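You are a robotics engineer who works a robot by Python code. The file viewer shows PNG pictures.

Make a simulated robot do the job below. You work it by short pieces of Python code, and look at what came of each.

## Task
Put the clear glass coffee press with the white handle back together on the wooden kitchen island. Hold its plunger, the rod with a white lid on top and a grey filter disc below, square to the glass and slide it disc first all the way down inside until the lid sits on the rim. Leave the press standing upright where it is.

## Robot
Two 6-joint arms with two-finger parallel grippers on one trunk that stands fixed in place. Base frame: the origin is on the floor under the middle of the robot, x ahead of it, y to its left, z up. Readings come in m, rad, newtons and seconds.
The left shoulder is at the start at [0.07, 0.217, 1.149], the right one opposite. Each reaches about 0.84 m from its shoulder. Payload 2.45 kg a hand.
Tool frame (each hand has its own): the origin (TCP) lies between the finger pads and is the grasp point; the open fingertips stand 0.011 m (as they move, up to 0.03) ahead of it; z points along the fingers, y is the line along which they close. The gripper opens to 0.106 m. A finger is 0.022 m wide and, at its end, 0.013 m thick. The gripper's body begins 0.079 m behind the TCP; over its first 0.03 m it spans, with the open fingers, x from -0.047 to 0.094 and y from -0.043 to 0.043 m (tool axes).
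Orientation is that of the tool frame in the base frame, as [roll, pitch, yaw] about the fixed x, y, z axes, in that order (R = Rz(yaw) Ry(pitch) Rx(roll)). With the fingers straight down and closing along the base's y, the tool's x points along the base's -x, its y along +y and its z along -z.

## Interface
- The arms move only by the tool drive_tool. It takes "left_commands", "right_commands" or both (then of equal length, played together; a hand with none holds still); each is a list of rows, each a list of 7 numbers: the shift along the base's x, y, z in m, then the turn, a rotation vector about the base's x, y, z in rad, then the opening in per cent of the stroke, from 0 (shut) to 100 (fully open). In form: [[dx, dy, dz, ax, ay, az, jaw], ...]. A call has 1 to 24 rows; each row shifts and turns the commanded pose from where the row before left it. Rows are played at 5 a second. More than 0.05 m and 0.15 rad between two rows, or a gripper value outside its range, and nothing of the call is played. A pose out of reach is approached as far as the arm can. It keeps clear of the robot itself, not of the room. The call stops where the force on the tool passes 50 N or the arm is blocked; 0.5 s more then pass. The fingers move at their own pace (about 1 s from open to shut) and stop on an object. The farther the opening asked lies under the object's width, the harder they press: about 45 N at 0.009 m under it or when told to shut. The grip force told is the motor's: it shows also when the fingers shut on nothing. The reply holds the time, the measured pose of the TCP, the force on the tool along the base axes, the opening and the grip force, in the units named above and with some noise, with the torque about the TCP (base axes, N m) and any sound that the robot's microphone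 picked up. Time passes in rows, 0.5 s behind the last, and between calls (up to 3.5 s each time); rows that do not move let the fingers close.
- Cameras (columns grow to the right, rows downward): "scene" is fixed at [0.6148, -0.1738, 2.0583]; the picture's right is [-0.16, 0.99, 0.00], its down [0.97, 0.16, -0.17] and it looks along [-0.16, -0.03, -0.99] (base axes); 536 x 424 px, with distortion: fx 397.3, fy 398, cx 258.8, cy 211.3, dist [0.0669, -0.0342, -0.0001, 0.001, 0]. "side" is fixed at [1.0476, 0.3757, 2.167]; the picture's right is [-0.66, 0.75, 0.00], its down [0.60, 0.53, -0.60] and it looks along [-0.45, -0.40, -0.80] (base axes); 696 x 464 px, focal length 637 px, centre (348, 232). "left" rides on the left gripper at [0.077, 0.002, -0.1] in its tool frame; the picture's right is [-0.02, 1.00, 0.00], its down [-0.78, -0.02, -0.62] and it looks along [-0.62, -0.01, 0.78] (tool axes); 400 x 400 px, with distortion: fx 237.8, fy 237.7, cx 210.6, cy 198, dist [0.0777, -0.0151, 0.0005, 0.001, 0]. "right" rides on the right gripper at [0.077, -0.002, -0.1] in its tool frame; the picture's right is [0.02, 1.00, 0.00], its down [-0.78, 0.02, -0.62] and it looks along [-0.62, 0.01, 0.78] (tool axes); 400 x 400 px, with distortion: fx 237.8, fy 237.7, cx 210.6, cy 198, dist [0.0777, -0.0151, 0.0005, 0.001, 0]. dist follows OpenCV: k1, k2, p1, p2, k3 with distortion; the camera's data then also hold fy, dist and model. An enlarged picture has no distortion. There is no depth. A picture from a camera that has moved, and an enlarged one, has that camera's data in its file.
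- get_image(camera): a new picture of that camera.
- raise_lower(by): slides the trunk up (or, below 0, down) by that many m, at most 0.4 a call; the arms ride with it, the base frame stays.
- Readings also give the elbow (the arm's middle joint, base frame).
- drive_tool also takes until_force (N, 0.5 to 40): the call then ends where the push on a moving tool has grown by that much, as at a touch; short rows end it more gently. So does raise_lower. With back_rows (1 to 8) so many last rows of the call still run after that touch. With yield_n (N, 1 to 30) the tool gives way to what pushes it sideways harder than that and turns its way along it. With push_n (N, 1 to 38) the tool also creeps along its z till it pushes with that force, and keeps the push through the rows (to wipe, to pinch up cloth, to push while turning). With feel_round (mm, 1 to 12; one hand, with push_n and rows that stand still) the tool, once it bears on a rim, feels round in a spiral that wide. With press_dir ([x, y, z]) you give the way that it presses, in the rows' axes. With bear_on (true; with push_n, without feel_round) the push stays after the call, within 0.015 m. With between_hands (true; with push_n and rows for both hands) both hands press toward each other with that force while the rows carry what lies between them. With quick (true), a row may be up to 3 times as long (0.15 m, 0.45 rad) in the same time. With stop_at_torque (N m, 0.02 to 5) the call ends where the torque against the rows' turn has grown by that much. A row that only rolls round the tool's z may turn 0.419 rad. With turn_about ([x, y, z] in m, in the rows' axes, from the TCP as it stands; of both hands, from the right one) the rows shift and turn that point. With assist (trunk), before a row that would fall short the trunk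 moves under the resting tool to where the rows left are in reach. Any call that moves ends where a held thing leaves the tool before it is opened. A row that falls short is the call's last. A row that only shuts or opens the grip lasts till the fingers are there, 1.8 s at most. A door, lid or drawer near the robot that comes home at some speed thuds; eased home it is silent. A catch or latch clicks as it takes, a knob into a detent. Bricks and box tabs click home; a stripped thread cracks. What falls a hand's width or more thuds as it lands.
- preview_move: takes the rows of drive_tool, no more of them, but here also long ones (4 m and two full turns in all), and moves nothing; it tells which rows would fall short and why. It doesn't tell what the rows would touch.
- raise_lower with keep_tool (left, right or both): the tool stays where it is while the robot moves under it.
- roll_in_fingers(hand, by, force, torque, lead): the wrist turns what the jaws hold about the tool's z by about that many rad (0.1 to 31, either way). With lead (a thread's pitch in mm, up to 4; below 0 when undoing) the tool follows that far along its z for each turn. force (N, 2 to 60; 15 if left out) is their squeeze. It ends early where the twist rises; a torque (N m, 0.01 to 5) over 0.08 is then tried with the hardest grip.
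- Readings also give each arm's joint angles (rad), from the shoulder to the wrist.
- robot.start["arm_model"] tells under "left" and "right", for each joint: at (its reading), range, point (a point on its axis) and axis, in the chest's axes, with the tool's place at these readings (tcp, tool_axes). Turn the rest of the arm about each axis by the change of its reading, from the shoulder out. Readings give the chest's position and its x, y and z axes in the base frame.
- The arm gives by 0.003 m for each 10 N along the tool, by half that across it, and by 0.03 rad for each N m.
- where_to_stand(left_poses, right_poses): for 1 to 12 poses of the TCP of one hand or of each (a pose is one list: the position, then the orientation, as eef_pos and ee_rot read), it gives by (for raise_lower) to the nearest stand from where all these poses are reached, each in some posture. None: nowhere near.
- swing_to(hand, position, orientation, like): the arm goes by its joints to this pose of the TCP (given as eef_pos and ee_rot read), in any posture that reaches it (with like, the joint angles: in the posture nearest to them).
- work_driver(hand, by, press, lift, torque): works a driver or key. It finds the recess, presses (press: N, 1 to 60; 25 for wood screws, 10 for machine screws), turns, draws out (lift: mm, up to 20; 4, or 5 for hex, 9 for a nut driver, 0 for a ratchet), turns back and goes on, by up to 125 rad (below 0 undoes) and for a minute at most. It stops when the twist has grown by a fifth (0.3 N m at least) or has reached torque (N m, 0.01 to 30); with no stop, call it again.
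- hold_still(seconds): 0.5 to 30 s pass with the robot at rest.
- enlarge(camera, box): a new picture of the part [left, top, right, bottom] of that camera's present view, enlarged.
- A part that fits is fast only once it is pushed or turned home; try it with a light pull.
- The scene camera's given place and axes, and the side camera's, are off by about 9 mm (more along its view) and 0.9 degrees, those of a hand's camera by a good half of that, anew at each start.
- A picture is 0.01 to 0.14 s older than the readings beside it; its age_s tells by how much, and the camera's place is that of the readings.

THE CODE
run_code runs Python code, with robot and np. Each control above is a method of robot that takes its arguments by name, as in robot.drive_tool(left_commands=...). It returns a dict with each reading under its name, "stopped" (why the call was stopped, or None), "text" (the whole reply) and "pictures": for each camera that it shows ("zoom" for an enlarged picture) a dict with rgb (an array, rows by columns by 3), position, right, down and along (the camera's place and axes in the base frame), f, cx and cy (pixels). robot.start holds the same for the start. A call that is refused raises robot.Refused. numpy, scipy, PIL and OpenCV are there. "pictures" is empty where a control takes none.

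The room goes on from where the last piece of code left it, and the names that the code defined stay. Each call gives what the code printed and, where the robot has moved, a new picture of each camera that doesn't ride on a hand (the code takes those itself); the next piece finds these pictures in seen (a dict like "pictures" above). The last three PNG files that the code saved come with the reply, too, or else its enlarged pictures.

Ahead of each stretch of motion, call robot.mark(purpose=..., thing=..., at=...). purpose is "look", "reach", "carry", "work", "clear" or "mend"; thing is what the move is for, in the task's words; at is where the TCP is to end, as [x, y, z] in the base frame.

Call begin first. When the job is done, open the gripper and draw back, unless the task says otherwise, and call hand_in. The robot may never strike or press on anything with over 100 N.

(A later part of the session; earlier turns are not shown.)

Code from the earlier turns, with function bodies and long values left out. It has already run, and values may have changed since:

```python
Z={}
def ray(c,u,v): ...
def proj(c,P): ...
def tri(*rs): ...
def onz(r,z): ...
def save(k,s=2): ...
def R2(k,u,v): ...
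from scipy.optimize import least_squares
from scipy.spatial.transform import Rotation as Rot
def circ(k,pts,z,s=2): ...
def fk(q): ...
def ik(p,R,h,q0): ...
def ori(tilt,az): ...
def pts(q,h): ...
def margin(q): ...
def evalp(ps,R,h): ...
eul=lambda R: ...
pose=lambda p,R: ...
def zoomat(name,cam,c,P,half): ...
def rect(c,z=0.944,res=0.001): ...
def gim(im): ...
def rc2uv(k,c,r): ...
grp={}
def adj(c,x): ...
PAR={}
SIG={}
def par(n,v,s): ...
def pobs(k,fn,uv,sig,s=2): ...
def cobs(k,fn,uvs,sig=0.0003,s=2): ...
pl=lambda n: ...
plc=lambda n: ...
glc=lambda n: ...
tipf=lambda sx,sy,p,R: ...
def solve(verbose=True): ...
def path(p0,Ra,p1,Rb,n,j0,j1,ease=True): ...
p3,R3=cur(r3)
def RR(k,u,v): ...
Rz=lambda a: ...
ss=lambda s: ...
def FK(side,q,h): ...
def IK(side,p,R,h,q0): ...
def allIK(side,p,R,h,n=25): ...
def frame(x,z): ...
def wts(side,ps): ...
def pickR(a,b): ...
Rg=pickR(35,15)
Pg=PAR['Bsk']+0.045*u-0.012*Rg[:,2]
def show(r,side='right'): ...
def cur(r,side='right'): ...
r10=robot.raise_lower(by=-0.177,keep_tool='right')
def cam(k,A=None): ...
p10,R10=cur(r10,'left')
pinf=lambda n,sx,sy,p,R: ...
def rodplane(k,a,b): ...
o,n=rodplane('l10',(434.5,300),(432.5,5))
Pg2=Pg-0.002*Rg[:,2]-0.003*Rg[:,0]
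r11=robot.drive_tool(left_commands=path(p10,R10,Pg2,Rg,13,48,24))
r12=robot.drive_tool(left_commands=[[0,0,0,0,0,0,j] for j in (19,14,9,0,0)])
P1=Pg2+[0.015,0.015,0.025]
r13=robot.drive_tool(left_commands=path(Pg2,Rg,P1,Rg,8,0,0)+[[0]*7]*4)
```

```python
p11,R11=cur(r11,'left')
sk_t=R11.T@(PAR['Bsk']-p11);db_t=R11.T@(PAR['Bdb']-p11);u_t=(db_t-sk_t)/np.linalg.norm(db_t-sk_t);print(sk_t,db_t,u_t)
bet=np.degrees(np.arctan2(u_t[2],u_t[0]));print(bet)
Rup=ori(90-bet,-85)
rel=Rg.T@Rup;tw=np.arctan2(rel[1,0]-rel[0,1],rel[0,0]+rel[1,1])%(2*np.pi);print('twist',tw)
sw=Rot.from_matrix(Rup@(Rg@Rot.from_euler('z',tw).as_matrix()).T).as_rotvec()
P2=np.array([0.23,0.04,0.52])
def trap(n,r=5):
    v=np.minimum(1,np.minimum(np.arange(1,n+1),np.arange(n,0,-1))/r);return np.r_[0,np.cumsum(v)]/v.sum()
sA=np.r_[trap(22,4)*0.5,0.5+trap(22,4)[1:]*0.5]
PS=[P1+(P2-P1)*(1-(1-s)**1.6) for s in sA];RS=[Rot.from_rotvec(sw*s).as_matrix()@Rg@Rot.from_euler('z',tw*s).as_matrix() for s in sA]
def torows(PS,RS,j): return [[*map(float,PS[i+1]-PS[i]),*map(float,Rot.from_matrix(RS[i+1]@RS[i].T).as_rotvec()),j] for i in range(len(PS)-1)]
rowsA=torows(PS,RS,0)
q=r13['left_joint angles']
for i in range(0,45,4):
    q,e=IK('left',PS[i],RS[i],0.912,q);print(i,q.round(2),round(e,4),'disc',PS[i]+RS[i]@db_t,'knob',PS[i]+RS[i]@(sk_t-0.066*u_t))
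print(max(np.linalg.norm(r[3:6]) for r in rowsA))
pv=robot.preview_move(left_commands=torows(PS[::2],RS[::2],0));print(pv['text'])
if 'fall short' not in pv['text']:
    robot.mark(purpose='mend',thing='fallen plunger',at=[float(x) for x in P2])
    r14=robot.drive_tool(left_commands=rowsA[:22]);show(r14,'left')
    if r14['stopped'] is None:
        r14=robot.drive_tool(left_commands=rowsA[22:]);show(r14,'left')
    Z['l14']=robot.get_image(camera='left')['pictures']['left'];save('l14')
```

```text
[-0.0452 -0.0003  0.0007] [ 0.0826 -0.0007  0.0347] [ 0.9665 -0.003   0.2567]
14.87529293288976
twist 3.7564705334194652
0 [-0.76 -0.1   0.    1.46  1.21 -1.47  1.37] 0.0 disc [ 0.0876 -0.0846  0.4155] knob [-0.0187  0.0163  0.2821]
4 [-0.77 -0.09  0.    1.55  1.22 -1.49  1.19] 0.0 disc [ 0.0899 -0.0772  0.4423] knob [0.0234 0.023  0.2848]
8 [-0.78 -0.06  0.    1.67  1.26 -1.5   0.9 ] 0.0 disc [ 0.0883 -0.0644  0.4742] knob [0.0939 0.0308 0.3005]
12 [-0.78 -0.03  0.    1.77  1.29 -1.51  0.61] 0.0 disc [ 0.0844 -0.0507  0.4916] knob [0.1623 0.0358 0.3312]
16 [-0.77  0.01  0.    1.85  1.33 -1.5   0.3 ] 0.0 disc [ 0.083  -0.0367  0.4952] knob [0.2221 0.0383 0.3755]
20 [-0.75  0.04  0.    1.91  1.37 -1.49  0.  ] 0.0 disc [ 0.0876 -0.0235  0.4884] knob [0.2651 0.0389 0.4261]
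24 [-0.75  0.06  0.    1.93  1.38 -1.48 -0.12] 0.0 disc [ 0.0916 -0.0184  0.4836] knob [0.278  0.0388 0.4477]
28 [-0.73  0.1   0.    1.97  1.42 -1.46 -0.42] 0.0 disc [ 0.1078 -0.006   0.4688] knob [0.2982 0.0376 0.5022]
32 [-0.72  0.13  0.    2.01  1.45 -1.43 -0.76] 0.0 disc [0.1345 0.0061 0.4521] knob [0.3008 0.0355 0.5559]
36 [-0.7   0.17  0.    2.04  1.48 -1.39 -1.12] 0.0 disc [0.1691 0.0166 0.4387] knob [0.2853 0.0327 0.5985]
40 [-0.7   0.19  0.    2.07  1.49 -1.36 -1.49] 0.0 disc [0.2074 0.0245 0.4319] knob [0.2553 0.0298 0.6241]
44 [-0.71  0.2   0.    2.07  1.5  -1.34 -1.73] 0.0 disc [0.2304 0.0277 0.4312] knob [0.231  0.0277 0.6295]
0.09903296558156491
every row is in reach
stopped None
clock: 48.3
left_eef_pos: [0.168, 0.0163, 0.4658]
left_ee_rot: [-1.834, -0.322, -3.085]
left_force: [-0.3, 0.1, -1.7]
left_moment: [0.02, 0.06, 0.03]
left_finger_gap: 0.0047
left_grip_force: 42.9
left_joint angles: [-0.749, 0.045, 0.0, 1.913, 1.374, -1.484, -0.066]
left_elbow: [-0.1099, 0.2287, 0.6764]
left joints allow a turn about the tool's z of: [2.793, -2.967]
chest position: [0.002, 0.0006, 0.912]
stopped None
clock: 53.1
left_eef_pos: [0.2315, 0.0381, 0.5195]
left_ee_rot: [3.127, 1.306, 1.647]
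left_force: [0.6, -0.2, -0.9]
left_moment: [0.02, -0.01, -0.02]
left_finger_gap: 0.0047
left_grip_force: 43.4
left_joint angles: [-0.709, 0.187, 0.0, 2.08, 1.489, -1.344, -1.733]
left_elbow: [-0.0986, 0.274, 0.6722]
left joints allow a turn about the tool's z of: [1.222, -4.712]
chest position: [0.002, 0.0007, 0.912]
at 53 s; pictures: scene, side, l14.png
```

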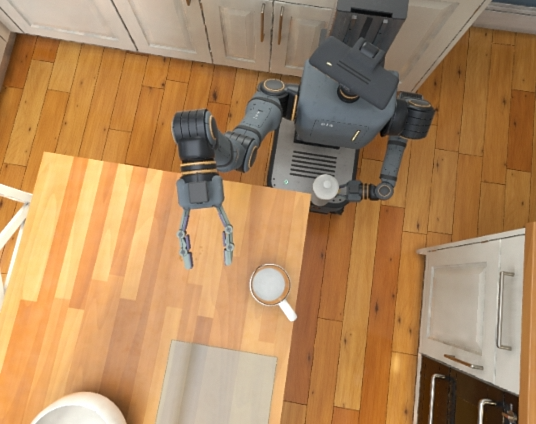

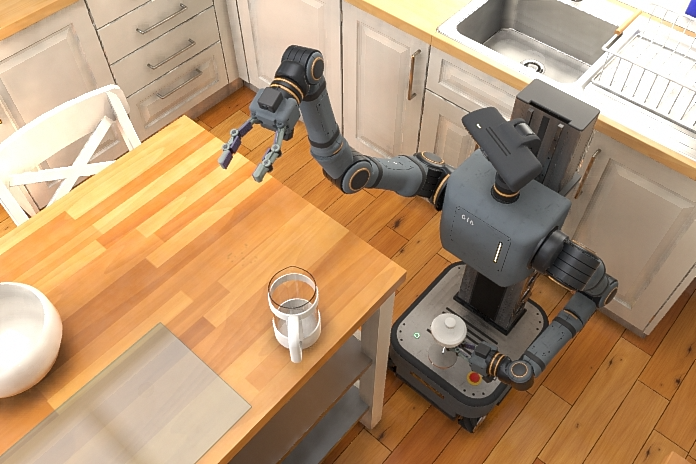

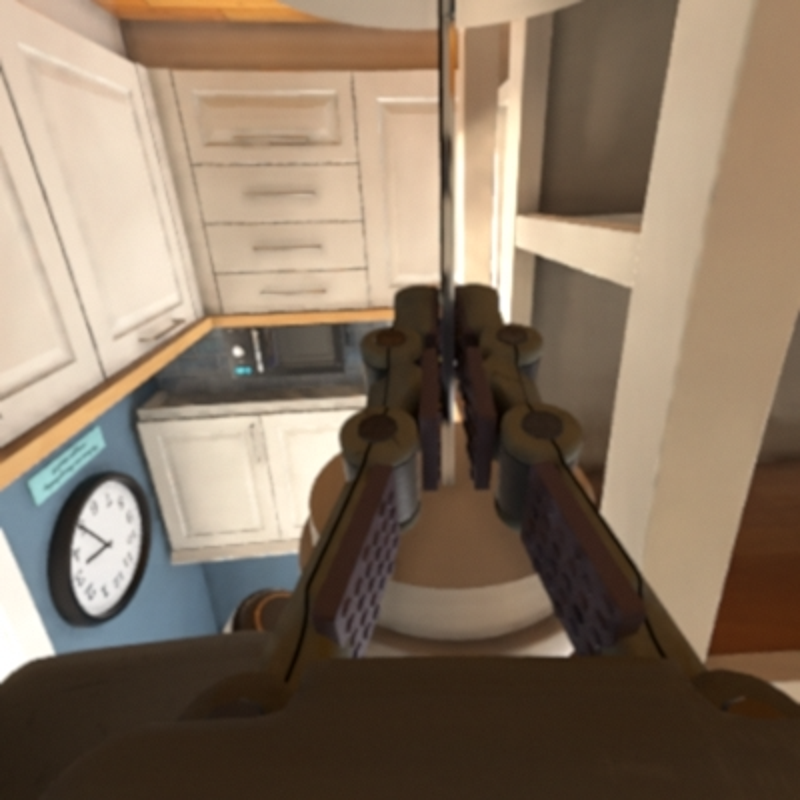

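```python
from scipy.interpolate import PchipInterpolator
RL=ori(90-bet,-90)
zrim=PAR['zt'][0]+PAR['rim'][0]
P4=np.r_[PAR['G'],zrim+0.014]-RL@db_t;print(P4,zrim)
robot.mark(purpose='carry',thing='plunger',at=[float(x) for x in P4])
r15=robot.raise_lower(by=0.336,keep_tool='right');show(r15,'both')
p15,R15=cur(r15,'left')
WP=np.array([p15,[0.36,0.055,0.97],[0.50,0.05,1.13],[0.575,0.01,P4[2]+0.012],[0.612,-0.06,P4[2]+0.016],P4])
L=np.r_[0,np.cumsum(np.linalg.norm(np.diff(WP,axis=0),axis=1))];sp_=PchipInterpolator(L/L[-1],WP)
s1=L[3]/L[-1];sB=np.r_[trap(24,6)*s1,s1+trap(14,5)[1:]*(1-s1)]
wv=Rot.from_matrix(RL@R15.T).as_rotvec()
PS=[sp_(s) for s in sB];RS=[Rot.from_rotvec(wv*s).as_matrix()@R15 for s in sB]
rowsB=torows(PS,RS,0)
q=r15['left_joint angles']
for i in range(0,len(PS),3):
    q,e=IK('left',PS[i],RS[i],1.248,q);print(i,PS[i],q.round(2),round(e,4))
print(robot.preview_move(left_commands=torows(PS[::2],RS[::2],0)+[[0,0,-0.04,0,0,0,0],[0,0,-0.02,0,0,0,0],[0,0,-0.02,0,0,0,0]])['text'])
```

```text
[ 0.626  -0.1297  1.2054] 1.1026420566737443
stopped None
clock: 58.6
left_eef_pos: [0.231, 0.0374, 0.8538]
left_ee_rot: [3.129, 1.306, 1.648]
left_force: [1.2, -1.0, -0.9]
left_moment: [-0.01, 0.01, -0.01]
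left_finger_gap: 0.0047
left_grip_force: 43.5
left_joint angles: [-0.709, 0.187, 0.0, 2.082, 1.487, -1.346, -1.73]
left_elbow: [-0.0959, 0.2743, 1.0085]
right_eef_pos: [0.5846, -0.2736, 1.3387]
right_ee_rot: [-3.131, 1.31, -2.875]
right_force: [-0.4, -0.7, -0.1]
right_moment: [0.02, 0.01, 0.0]
right_finger_gap: 0.0582
right_grip_force: 0.0
right_joint angles: [0.799, 0.742, 0.0, 2.103, 0.871, -1.4, 0.25]
right_elbow: [0.2488, -0.4175, 1.1157]
chest position: [0.002, -0.001, 1.2463]
0 [0.231  0.0374 0.8538] [-0.7   0.18  0.    2.07  1.48 -1.35 -1.73] 0.0
3 [0.2517 0.0415 0.8708] [-0.65  0.21  0.    2.09  1.5  -1.35 -1.65] 0.0
6 [0.302  0.0503 0.9145] [-0.48  0.28  0.    2.13  1.54 -1.37 -1.46] 0.0
9 [0.3598 0.055  0.9698] [-0.24  0.31  0.    2.11  1.56 -1.43 -1.25] 0.0
12 [0.4144 0.0543 1.0291] [ 0.02  0.27  0.    2.05  1.55 -1.52 -1.06] 0.0
15 [0.4667 0.0522 1.0908] [ 0.29  0.21  0.    1.93  1.53 -1.62 -0.92] 0.0
18 [0.5181 0.0463 1.1536] [ 0.56  0.15  0.    1.74  1.5  -1.7  -0.84] 0.0
21 [0.5601 0.0228 1.2085] [ 0.79  0.05  0.    1.55  1.41 -1.74 -0.82] 0.0
24 [0.575  0.01   1.2174] [ 0.85  0.01  0.    1.46  1.37 -1.73 -0.84] 0.0
27 [ 0.5848 -0.0018  1.2189] [ 0.89 -0.02  0.    1.4   1.34 -1.73 -0.86] 0.0
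30 [ 0.6057 -0.0421  1.2211] [ 0.96 -0.12  0.    1.26  1.25 -1.68 -0.92] 0.0
33 [ 0.6189 -0.0854  1.2186] [ 1.02 -0.2   0.    1.13  1.17 -1.62 -0.98] 0.0
36 [ 0.6252 -0.1207  1.2085] [ 1.05 -0.26  0.    1.02  1.12 -1.57 -1.04] 0.0
every row is in reach
at 59 s; pictures: scene, side
```

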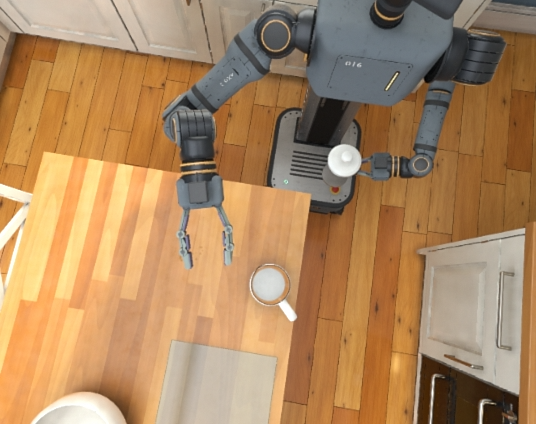

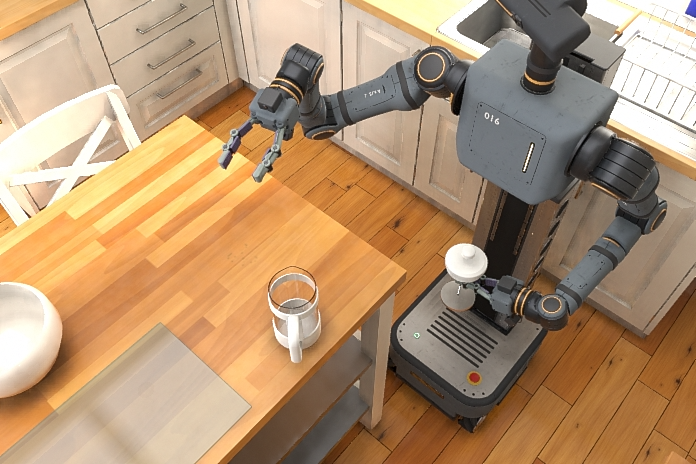

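```python
r16=robot.drive_tool(left_commands=rowsB[:24]);show(r16,'left')
assert r16['stopped'] is None
p16,R16=cur(r16,'left')
zoomat('s16','scene',cam('S6'),p16+[0,-0.012,0.02],42);zoomat('d16','side',cam('D6'),p16+[0,-0.012,0.0],66)
r17=robot.drive_tool(left_commands=rowsB[24:]);show(r17,'left')
p17,R17=cur(r17,'left')
Z['s17']=robot.enlarge(camera='scene',box=[230,250,310,330])['pictures']['zoom']
Z['d17']=robot.enlarge(camera='side',box=[230,195,350,320])['pictures']['zoom']
Z['l17']=robot.get_image(camera='left')['pictures']['left']
grp.update(s16='s',d16='d',s17='s',d17='d')
save('s16');save('d16');save('l17');save('s17');save('d17')
```

```text
stopped None
clock: 64.1
left_eef_pos: [0.5759, 0.0103, 1.2192]
left_ee_rot: [-3.138, 1.309, 1.591]
left_force: [-0.1, 0.0, -2.2]
left_moment: [0.02, -0.03, -0.02]
left_finger_gap: 0.0047
left_grip_force: 42.8
left_joint angles: [0.859, 0.01, 0.0, 1.475, 1.381, -1.738, -0.826]
left_elbow: [0.3159, 0.2204, 1.0752]
left joints allow a turn about the tool's z of: [2.094, -3.84]
chest position: [0.0048, -0.0011, 1.2479]
stopped None
clock: 67.9
left_eef_pos: [0.6255, -0.13, 1.2059]
left_ee_rot: [-3.139, 1.31, 1.567]
left_force: [0.5, 0.3, -1.6]
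left_moment: [0.02, -0.01, 0.01]
left_finger_gap: 0.0047
left_grip_force: 43.3
left_joint angles: [1.049, -0.279, 0.0, 1.03, 1.108, -1.566, -1.033]
left_elbow: [0.3374, 0.1325, 1.1277]
left joints allow a turn about the tool's z of: [1.92, -4.014]
chest position: [0.004, -0.0013, 1.2464]
at 68 s; pictures: scene, side, l17.png, s17.png, d17.png
```

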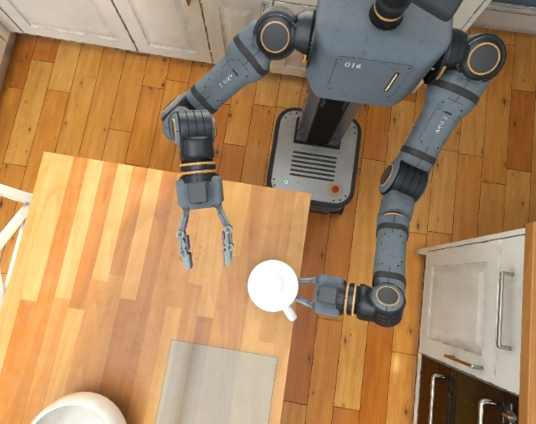

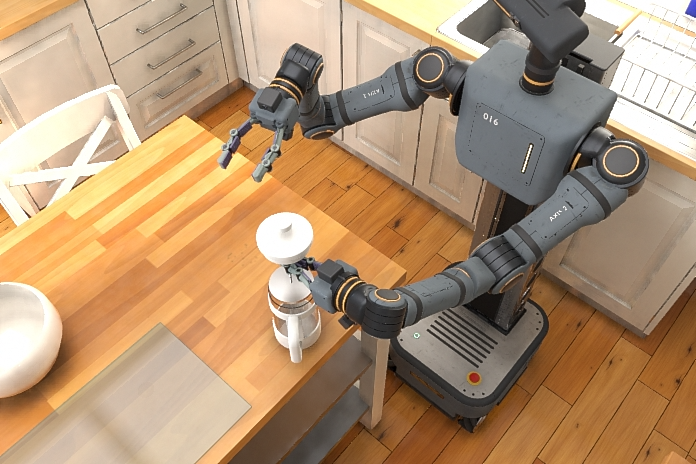

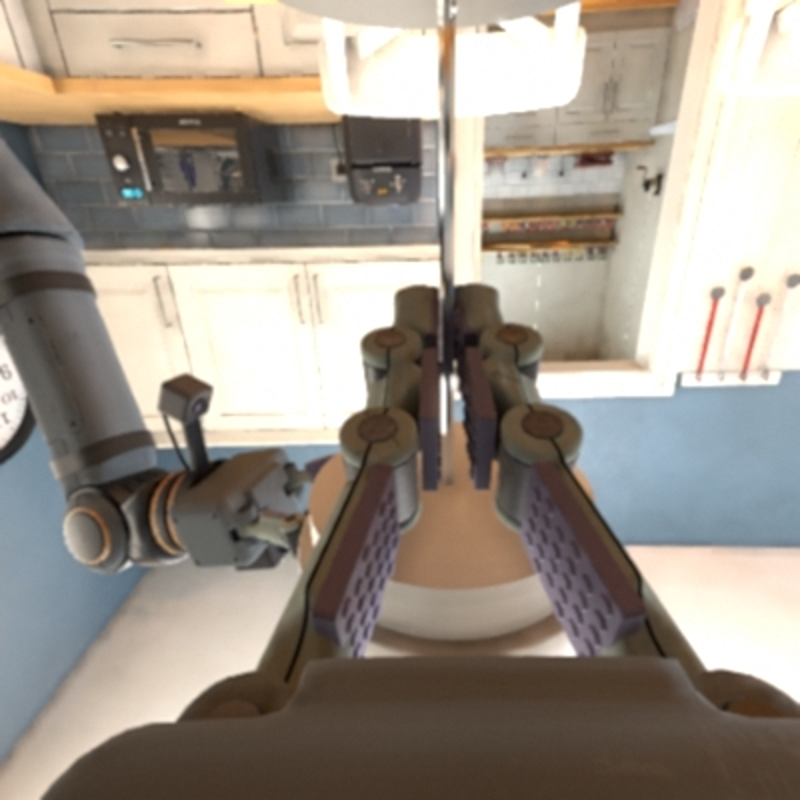

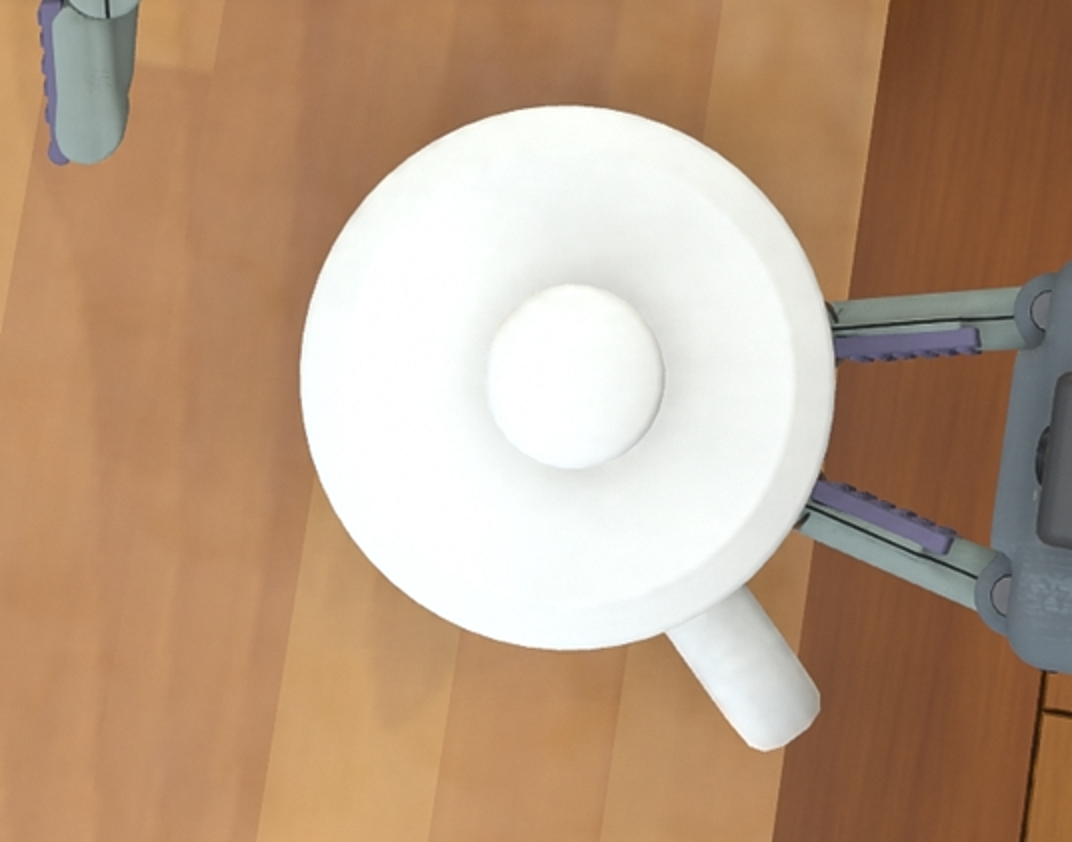

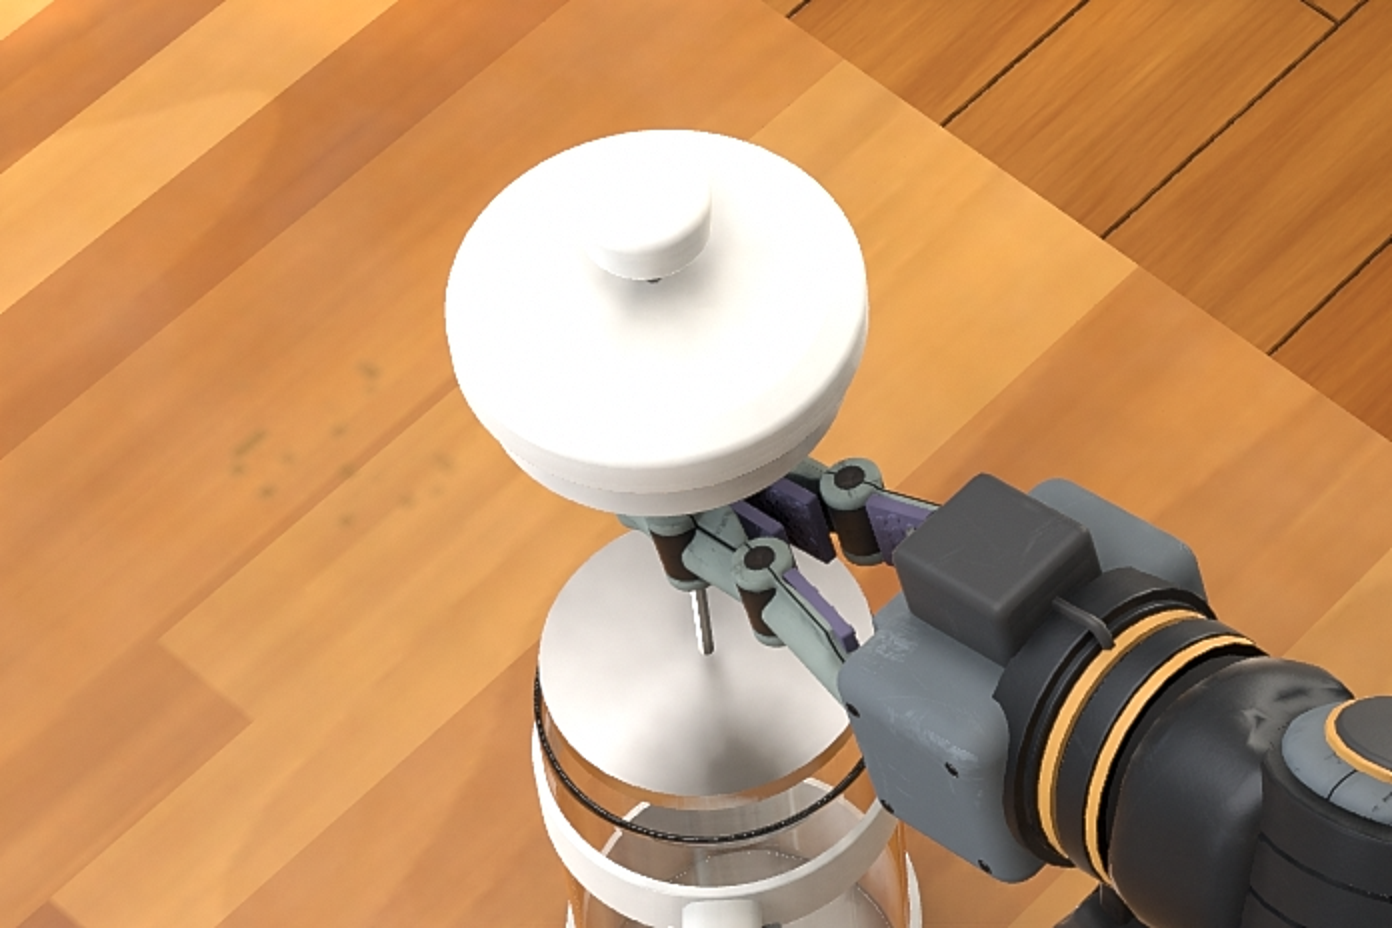

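View /workdir/runs/start0/s16.png

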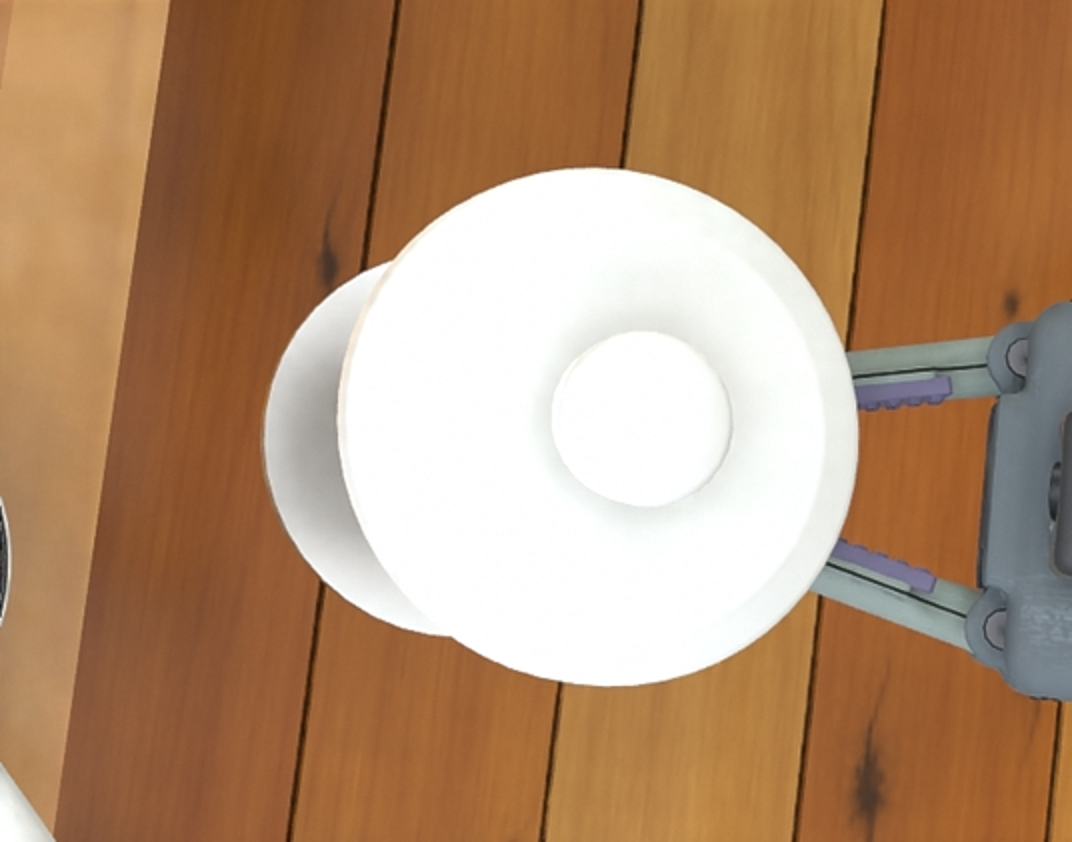

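View /workdir/runs/start0/d16.png

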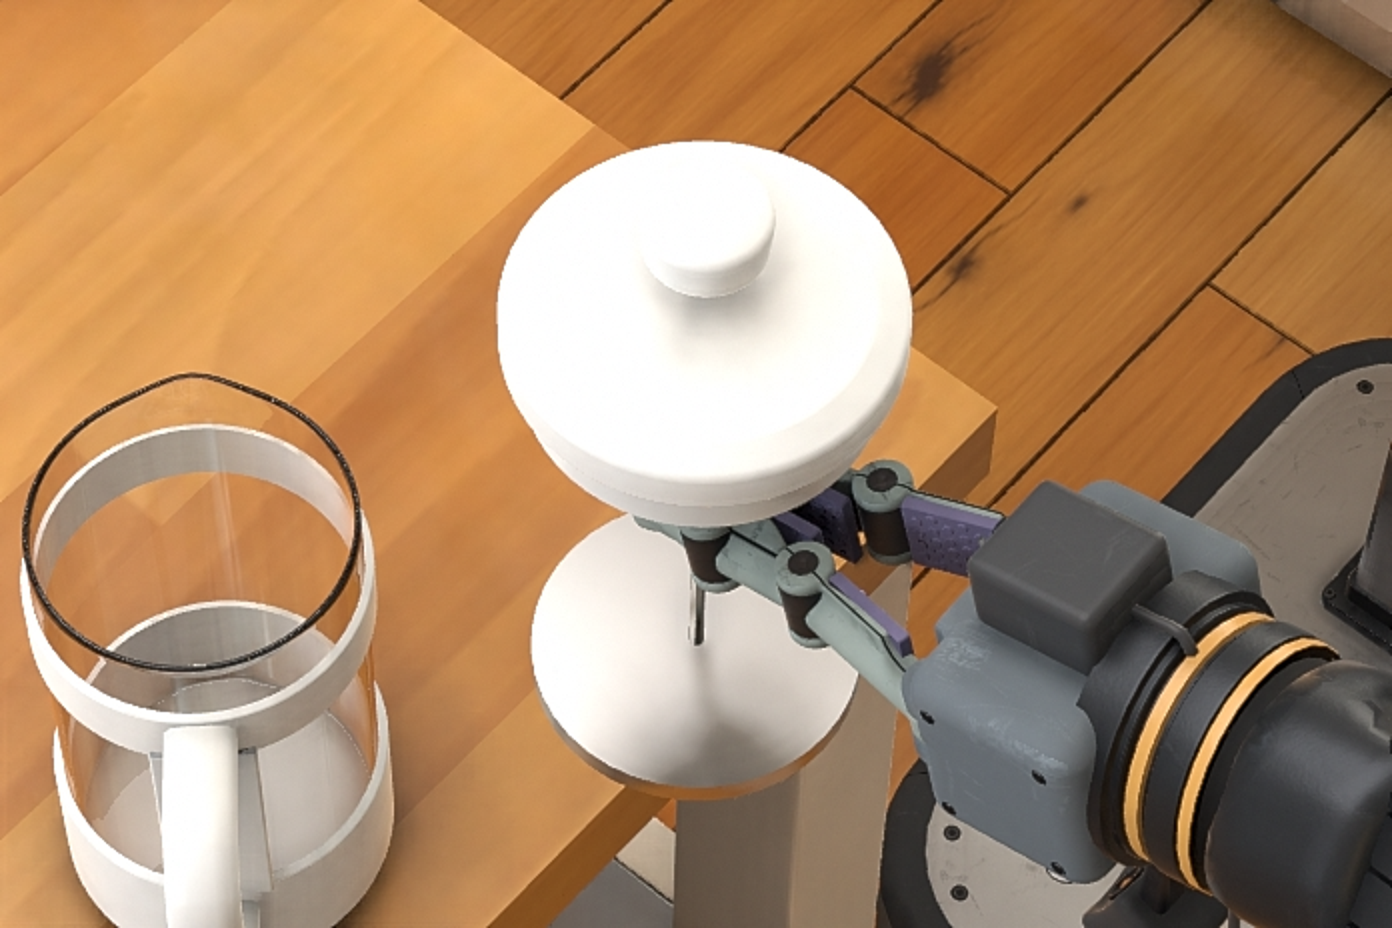

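```python
def axis(x):
    n=np.array([x[3],x[4],1.]);return n/np.linalg.norm(n)
qpt=lambda Q,n:(lambda A:A[Q][:3]+axis(A[Q])*A[n][0])
qc=lambda Q,n:(lambda A:(A[Q][:3]+axis(A[Q])*A[n][0],A[n][1],axis(A[Q])))
par('Q16',[*(p16+R16@db_t),0,0],1);par('Q17',[*(p17+R17@db_t),0,0],1)
par('lidw',[0.160,0.0495],np.array([0.002,0.002]));par('knobw',[0.196,0.016],np.array([0.002,0.002]))
pobs('d17',qpt('Q17','disc'),(706.5,650),0.0005);pobs('d16',qpt('Q16','disc'),(696.5,639),0.0005)
cobs('d17',qc('Q17','disc'),[(540,656),(703,795)]);cobs('d16',qc('Q16','disc'),[(531,643),(696,787)])
cobs('d17',qc('Q17','skirt'),[(660,517)]);cobs('d17',qc('Q17','lidb'),[(655,492)])
cobs('d16',qc('Q16','skirt'),[(703,527)]);cobs('d16',qc('Q16','lidb'),[(704,506)])
cobs('d17',qc('Q17','lidw'),[(445,312),(867,302)]);cobs('d16',qc('Q16','lidw'),[(497,318),(912,316)])
cobs('s17',qc('Q17','lidw'),[(300,374),(567,105),(835,378),(566,650)]);cobs('s17',qc('Q17','knobw'),[(486,376),(575,284),(665,376),(575,468)])
cobs('s16',qc('Q16','lidw'),[(598,167),(858,428),(607,686)]);cobs('s16',qc('Q16','knobw'),[(642,331),(733,420),(645,506)])
cobs('s16',qc('Q16','disc'),[(264,440),(365,272),(320,578),(440,635)])
solve()
for Q,p,R in (('Q16',p16,R16),('Q17',p17,R17)):
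    print(Q,'in hand',R.T@(PAR[Q][:3]-p),R.T@-axis(PAR[Q]))
print(db_t,u_t,'disc-glass',PAR['Q17'][:2]-PAR['G'],PAR['Q17'][2]-PAR['zt']-PAR['rim'][0])
```

```text
cost 52.16437585908489 457
  big prior h [-0.7 -2.5  0.3  0.1  1.   1. ]
  big prior l [-2.6  1.7  0.3  0.1 -0.4  0.9]
  big pt sT [484.452   81.7204] [-0.  -2.6]
  big circ h2p [201.   34.5] [ 0.5 -1.6 -2.3]
s [ 0.0009  0.0087 -0.0076  0.0086  0.0014  0.0009] +- [0.0014 0.0014 0.0012 0.001  0.0009 0.0015]
d [ 0.0026  0.0028  0.0042 -0.0047 -0.0003  0.005 ] +- [0.002  0.0018 0.0015 0.001  0.0013 0.0012]
h [-0.002  -0.0074  0.0016  0.0005  0.0055  0.0053] +- [0.0008 0.001  0.001  0.0021 0.0022 0.0019]
h0 [-0.0002 -0.0003  0.0002 -0.0004  0.0001  0.0003] +- [0.0008 0.0008 0.0008 0.0016 0.0016 0.0017]
h1 [ 0.0003  0.     -0.      0.0005  0.0006  0.0004] +- [0.0009 0.0008 0.0008 0.0016 0.0016 0.0016]
h2 [-0.0002 -0.0001  0.0007 -0.0001 -0.0002 -0.0001] +- [0.0007 0.0007 0.0008 0.0019 0.0019 0.0019]
zt [0.9297] +- [0.001]
P [ 0.57  -0.591] +- [0.0006 0.0007]
G [ 0.6253 -0.1421] +- [0.0005 0.0008]
disc [0.0077 0.0437] +- [0.0004 0.0001]
lidtop [0.1691] +- [0.0005]
ktop [0.199] +- [0.0008]
skirt [0.135  0.0443] +- [0.0009 0.0007]
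lidb [0.1517 0.0492] +- [0.0009 0.0007]
rim [0.1731 0.0461] +- [0.0006 0.0001]
floor [0.0111 0.0446] +- [0.0038 0.0002]
band1 [0.04 0.05] +- [1. 1.]
band2 [0.1481 0.0497] +- [0.0006 0.0001]
tip [0.0112 0.0538 0.0099] +- [0.0004 0.0004 0.0013]
h3 [-0.0001 -0.0002 -0.0008  0.0001  0.0002  0.0001] +- [0.0007 0.0007 0.0008 0.0019 0.002  0.0019]
Bled [ 0.146  -0.1156  0.2477] +- [0.0008 0.0012 0.0017]
Bscr1 [-0.053  -0.1069  0.2551] +- [0.0017 0.0015 0.0034]
Bscr2 [-0.0532  0.1067  0.2542] +- [0.0017 0.0015 0.0033]
Bb1 [ 0.1408 -0.1745  0.2465] +- [0.0008 0.0013 0.0018]
Bb2 [ 0.1693 -0.167   0.2462] +- [0.0008 0.0012 0.0017]
Bsk [ 0.0025 -0.0344  0.3019] +- [0.001  0.0014 0.0017]
Bdb [ 0.0731 -0.1014  0.3913] +- [0.0014 0.0013 0.0031]
l [-0.0077  0.0052  0.0014  0.0006 -0.002   0.0046] +- [0.0011 0.0013 0.0015 0.0043 0.0034 0.0037]
l9 [-0.0001  0.0002 -0.     -0.0004 -0.0002 -0.0003] +- [0.0009 0.0009 0.001  0.0018 0.0018 0.0019]
l10 [-0.0004  0.0002  0.0001  0.0004 -0.0001  0.0009] +- [0.0009 0.0009 0.001  0.0019 0.0018 0.002 ]
pinD [ 0.0119  0.0384 -0.0031] +- [0.0005 0.0003 0.0013]
pinM [ 0.0118  0.0393 -0.0352] +- [0.0006 0.0003 0.0013]
Q16 [ 0.5761 -0.0008  1.1271 -0.0003 -0.0042] +- [0.0007 0.0009 0.0013 0.0016 0.0021]
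Q17 [ 0.6258 -0.1412  1.1143  0.0015 -0.0049] +- [0.0007 0.0009 0.0013 0.0023 0.0024]
lidw [0.1602 0.0492] +- [0.0013 0.0001]
knobw [0.1973 0.0158] +- [0.0015 0.0001]
Q16 in hand [0.0861 0.0001 0.0346] [0.967  0.0012 0.2548]
Q17 in hand [0.0856 0.0004 0.0345] [ 0.9674 -0.0008  0.2531]
[ 0.0826 -0.0007  0.0347] [ 0.9665 -0.003   0.2567] disc-glass [0.0005 0.0008] [0.0115]
at 68 s; pictures: none, as the robot has not moved
```

```python
P5=P4+[-0.0005,-0.0007,-0.066]
robot.mark(purpose='work',thing='plunger into the glass',at=[float(x) for x in P5])
rows=[[-0.0003,-0.0004,-0.003,0,0,0,0],[-0.0002,-0.0003,-0.003,0,0,0,0]]+[[0,0,-0.002,0,0,0,0]]*8+[[0,0,-0.004,0,0,0,0]]*11+[[0]*7]*2
r18=robot.drive_tool(left_commands=rows,until_force=4);show(r18,'left')
Z['s18']=robot.enlarge(camera='scene',box=[230,250,310,330])['pictures']['zoom']
Z['d18']=robot.enlarge(camera='side',box=[230,215,350,365])['pictures']['zoom']
Z['l18']=robot.get_image(camera='left')['pictures']['left']
save('l18');save('s18');save('d18')
```

```text
stopped None
clock: 72.8
left_eef_pos: [0.6237, -0.1303, 1.1404]
left_ee_rot: [-3.138, 1.31, 1.568]
left_force: [-0.8, 0.0, -0.8]
left_mean force: [-0.01, 0.2, -1.08]
left_moment: [-0.01, -0.01, -0.03]
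left_finger_gap: 0.0047
left_grip_force: 43.4
left_joint angles: [0.935, -0.278, 0.0, 1.018, 1.096, -1.536, -1.154]
left_elbow: [0.3186, 0.1355, 1.1002]
left joints allow a turn about the tool's z of: [1.745, -4.014]
chest position: [0.0039, -0.0013, 1.2464]
at 73 s; pictures: scene, side, l18.png, s18.png, d18.png
```

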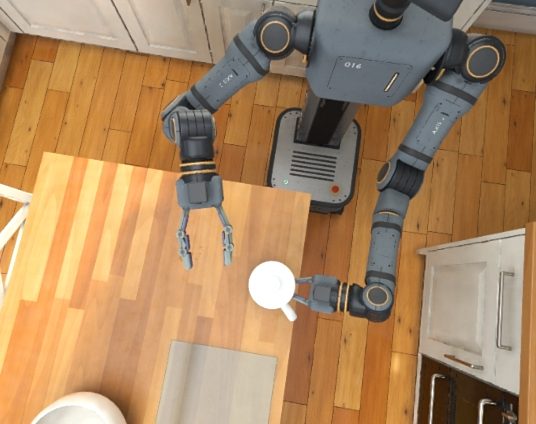

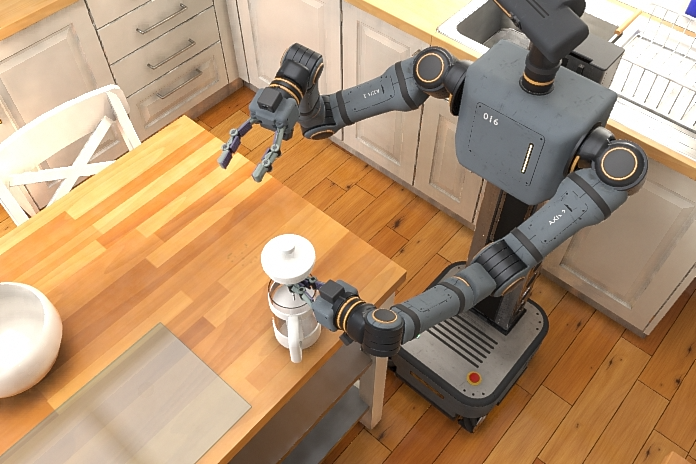

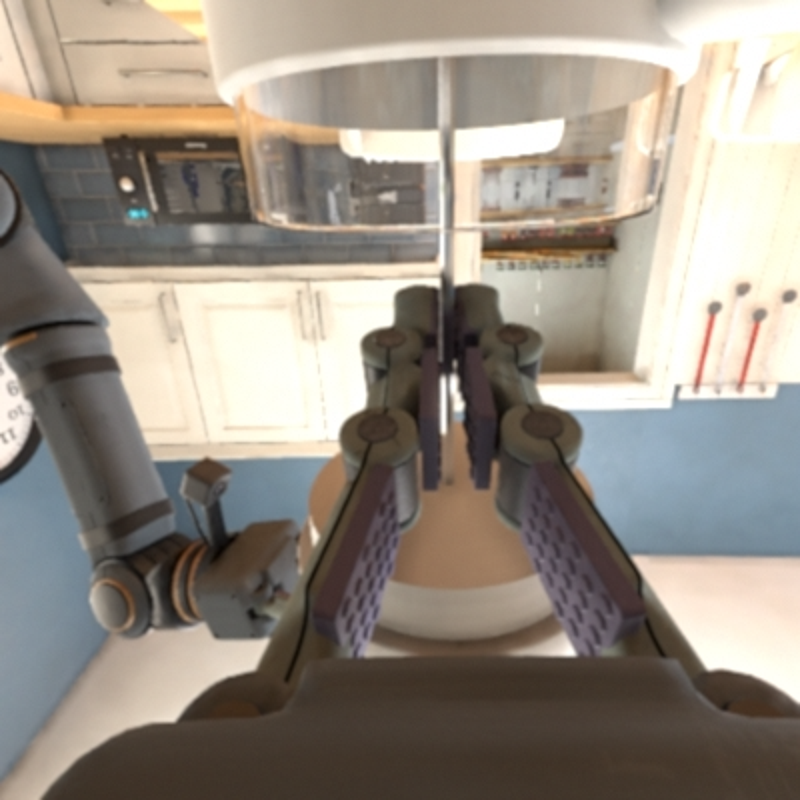

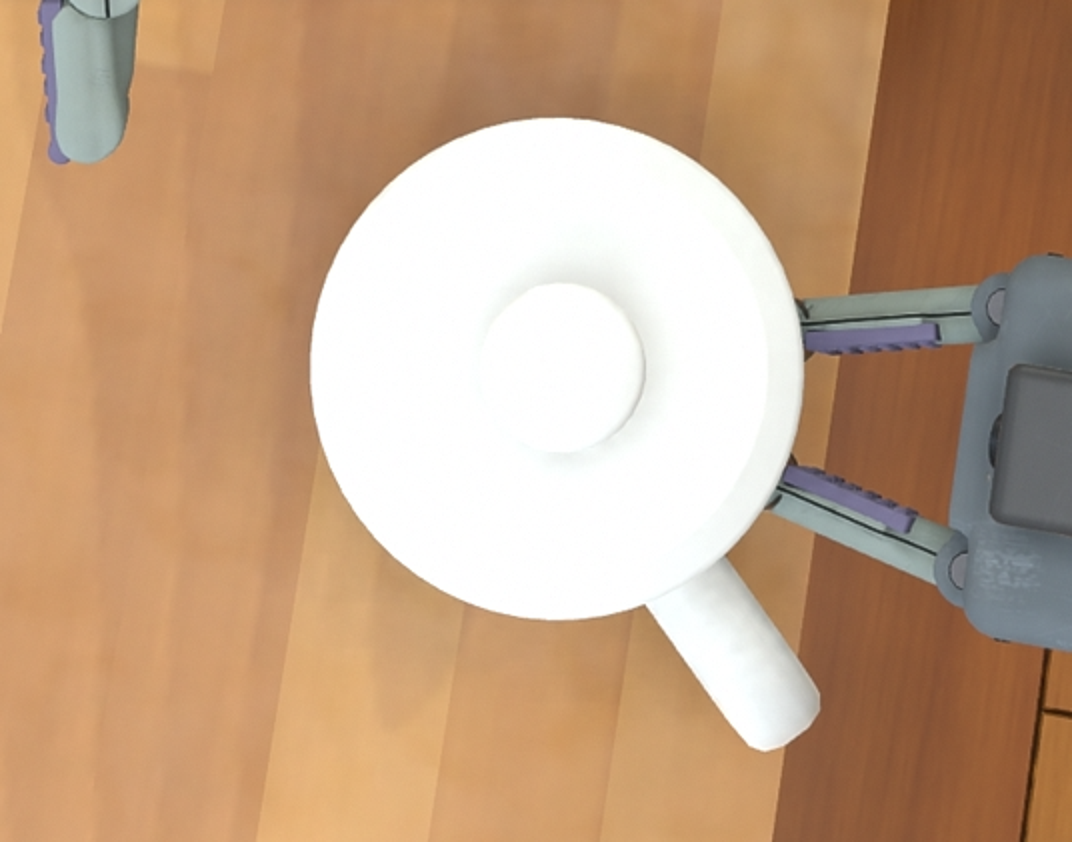

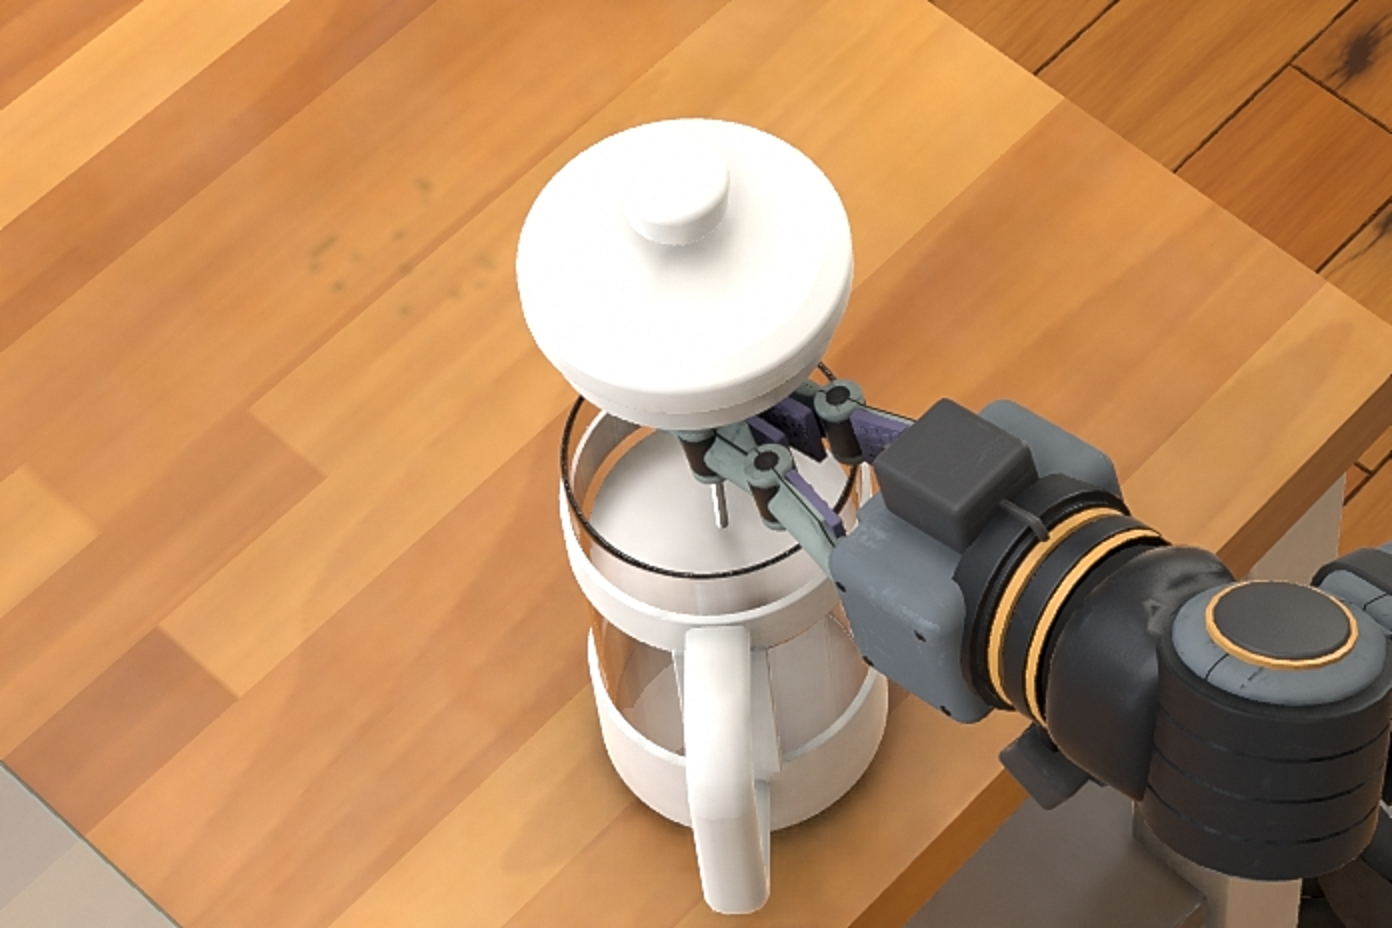

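```python
grp.update(s18='s',d18='d')
def circ2(k,pts,z):
    P=np.array([onz(RR(k,u_,v_),z)[:2] for u_,v_ in pts])
    return least_squares(lambda q:np.linalg.norm(P-q[:2],axis=1)-q[2],[*P.mean(0),0.04]).x
cl=circ2('s18',[(310,367),(557,117),(804,370),(556,620)],1.209);print(cl)
K2=np.array([cl[0],cl[1],1.242]);RK=ori(70,15);gK=K2-0.016*RK[:,2]
p,R=cur(r18)
WP=np.array([p,[0.578,-0.185,1.305],K2-0.055*RK[:,2]+[0,0,0.008],gK])
L=np.r_[0,np.cumsum(np.linalg.norm(np.diff(WP,axis=0),axis=1))];sp_=PchipInterpolator(L/L[-1],WP)
sC=trap(18,6);wv=Rot.from_matrix(RK@R.T).as_rotvec()
PS=[sp_(s) for s in sC];RS=[Rot.from_rotvec(wv*s).as_matrix()@R for s in sC]
rowsC=torows(PS,RS,50)
q=r18['right_joint angles']
for P_,R_ in list(zip(PS,RS))[::3]+[(gK-[0,0,dz],RK) for dz in (0.05,0.1)]+[(gK-[0,0,0.1]+[-0.03,-0.01,0.1],RK)]:
    q,e=IK('right',P_,R_,1.2464,q);print(P_,q.round(2),round(e,4),FK('right',q,1.2464)[0][3])
pv=robot.preview_move(right_commands=rowsC);print(pv['text'])
if 'fall short' not in pv['text']:
    robot.mark(purpose='reach',thing="plunger's knob",at=[float(x) for x in gK])
    r19=robot.drive_tool(right_commands=rowsC);show(r19,'both');print(gK)
    Z['h19']=robot.enlarge(camera='right',box=[105,80,325,300])['pictures']['zoom']
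    Z['s19']=robot.enlarge(camera='scene',box=[230,240,310,320])['pictures']['zoom']
    Z['d19']=robot.enlarge(camera='side',box=[230,195,350,320])['pictures']['zoom']
    save('h19');save('s19');save('d19')
```

```text
[ 0.6249 -0.142   0.0492]
[ 0.5847 -0.273   1.3386] [ 0.79  0.74  0.    2.1   0.87 -1.39  0.25] 0.0 [ 0.2478 -0.4172  1.1142]
[ 0.5836 -0.2574  1.3367] [ 0.81  0.64  0.    2.12  0.79 -1.47  0.23] 0.0 [ 0.2632 -0.3951  1.1046]
[ 0.5811 -0.2223  1.326 ] [ 0.81  0.42  0.    2.16  0.61 -1.6   0.17] 0.0 [ 0.2882 -0.3383  1.0827]
[ 0.5782 -0.1869  1.3063] [ 0.78  0.18  0.    2.21  0.4  -1.69  0.06] 0.0 [ 0.2967 -0.2692  1.0594]
[ 0.5751 -0.1582  1.2737] [ 0.68 -0.05  0.    2.25  0.21 -1.7  -0.09] 0.0 [ 0.2794 -0.2022  1.0342]
[ 0.5933 -0.1475  1.2535] [ 0.64 -0.12  0.    2.2   0.14 -1.63 -0.15] 0.0 [ 0.2705 -0.1801  1.0284]
[ 0.6104 -0.1459  1.2475] [ 0.65 -0.12  0.    2.13  0.14 -1.59 -0.15] 0.0 [ 0.273  -0.1812  1.0305]
[ 0.6104 -0.1459  1.1975] [ 0.49 -0.13  0.    2.16  0.15 -1.46 -0.19] 0.0 [ 0.2362 -0.1792  1.0014]
[ 0.6104 -0.1459  1.1475] [ 0.35 -0.13  0.    2.16  0.17 -1.32 -0.23] 0.0 [ 0.1989 -0.1792  0.98  ]
[ 0.5804 -0.1559  1.2475] [ 0.61 -0.07  0.    2.25  0.19 -1.65 -0.11] 0.0 [ 0.2644 -0.1967  1.0209]
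every row is in reach
stopped None
clock: 77.4
left_eef_pos: [0.6242, -0.129, 1.1391]
left_ee_rot: [-3.139, 1.31, 1.567]
left_force: [0.1, 0.4, -2.2]
left_moment: [0.01, 0.01, 0.02]
left_finger_gap: 0.0047
left_grip_force: 43.1
left_joint angles: [0.935, -0.279, 0.0, 1.019, 1.096, -1.536, -1.154]
left_elbow: [0.3186, 0.1355, 1.1002]
right_eef_pos: [0.61, -0.1448, 1.2473]
right_ee_rot: [3.134, 1.225, -2.884]
right_force: [-0.3, -0.7, 0.0]
right_moment: [0.01, 0.0, -0.02]
right_finger_gap: 0.0532
right_grip_force: 0.1
right_joint angles: [0.653, -0.126, 0.0, 2.152, 0.145, -1.604, -0.154]
right_elbow: [0.2729, -0.1794, 1.0346]
right joints allow a turn about the tool's z of: [3.142, -2.793]
chest position: [0.0055, -0.0012, 1.2469]
[ 0.6104 -0.1459  1.2475]
at 77 s; pictures: scene, side, h19.png, s19.png, d19.png
```

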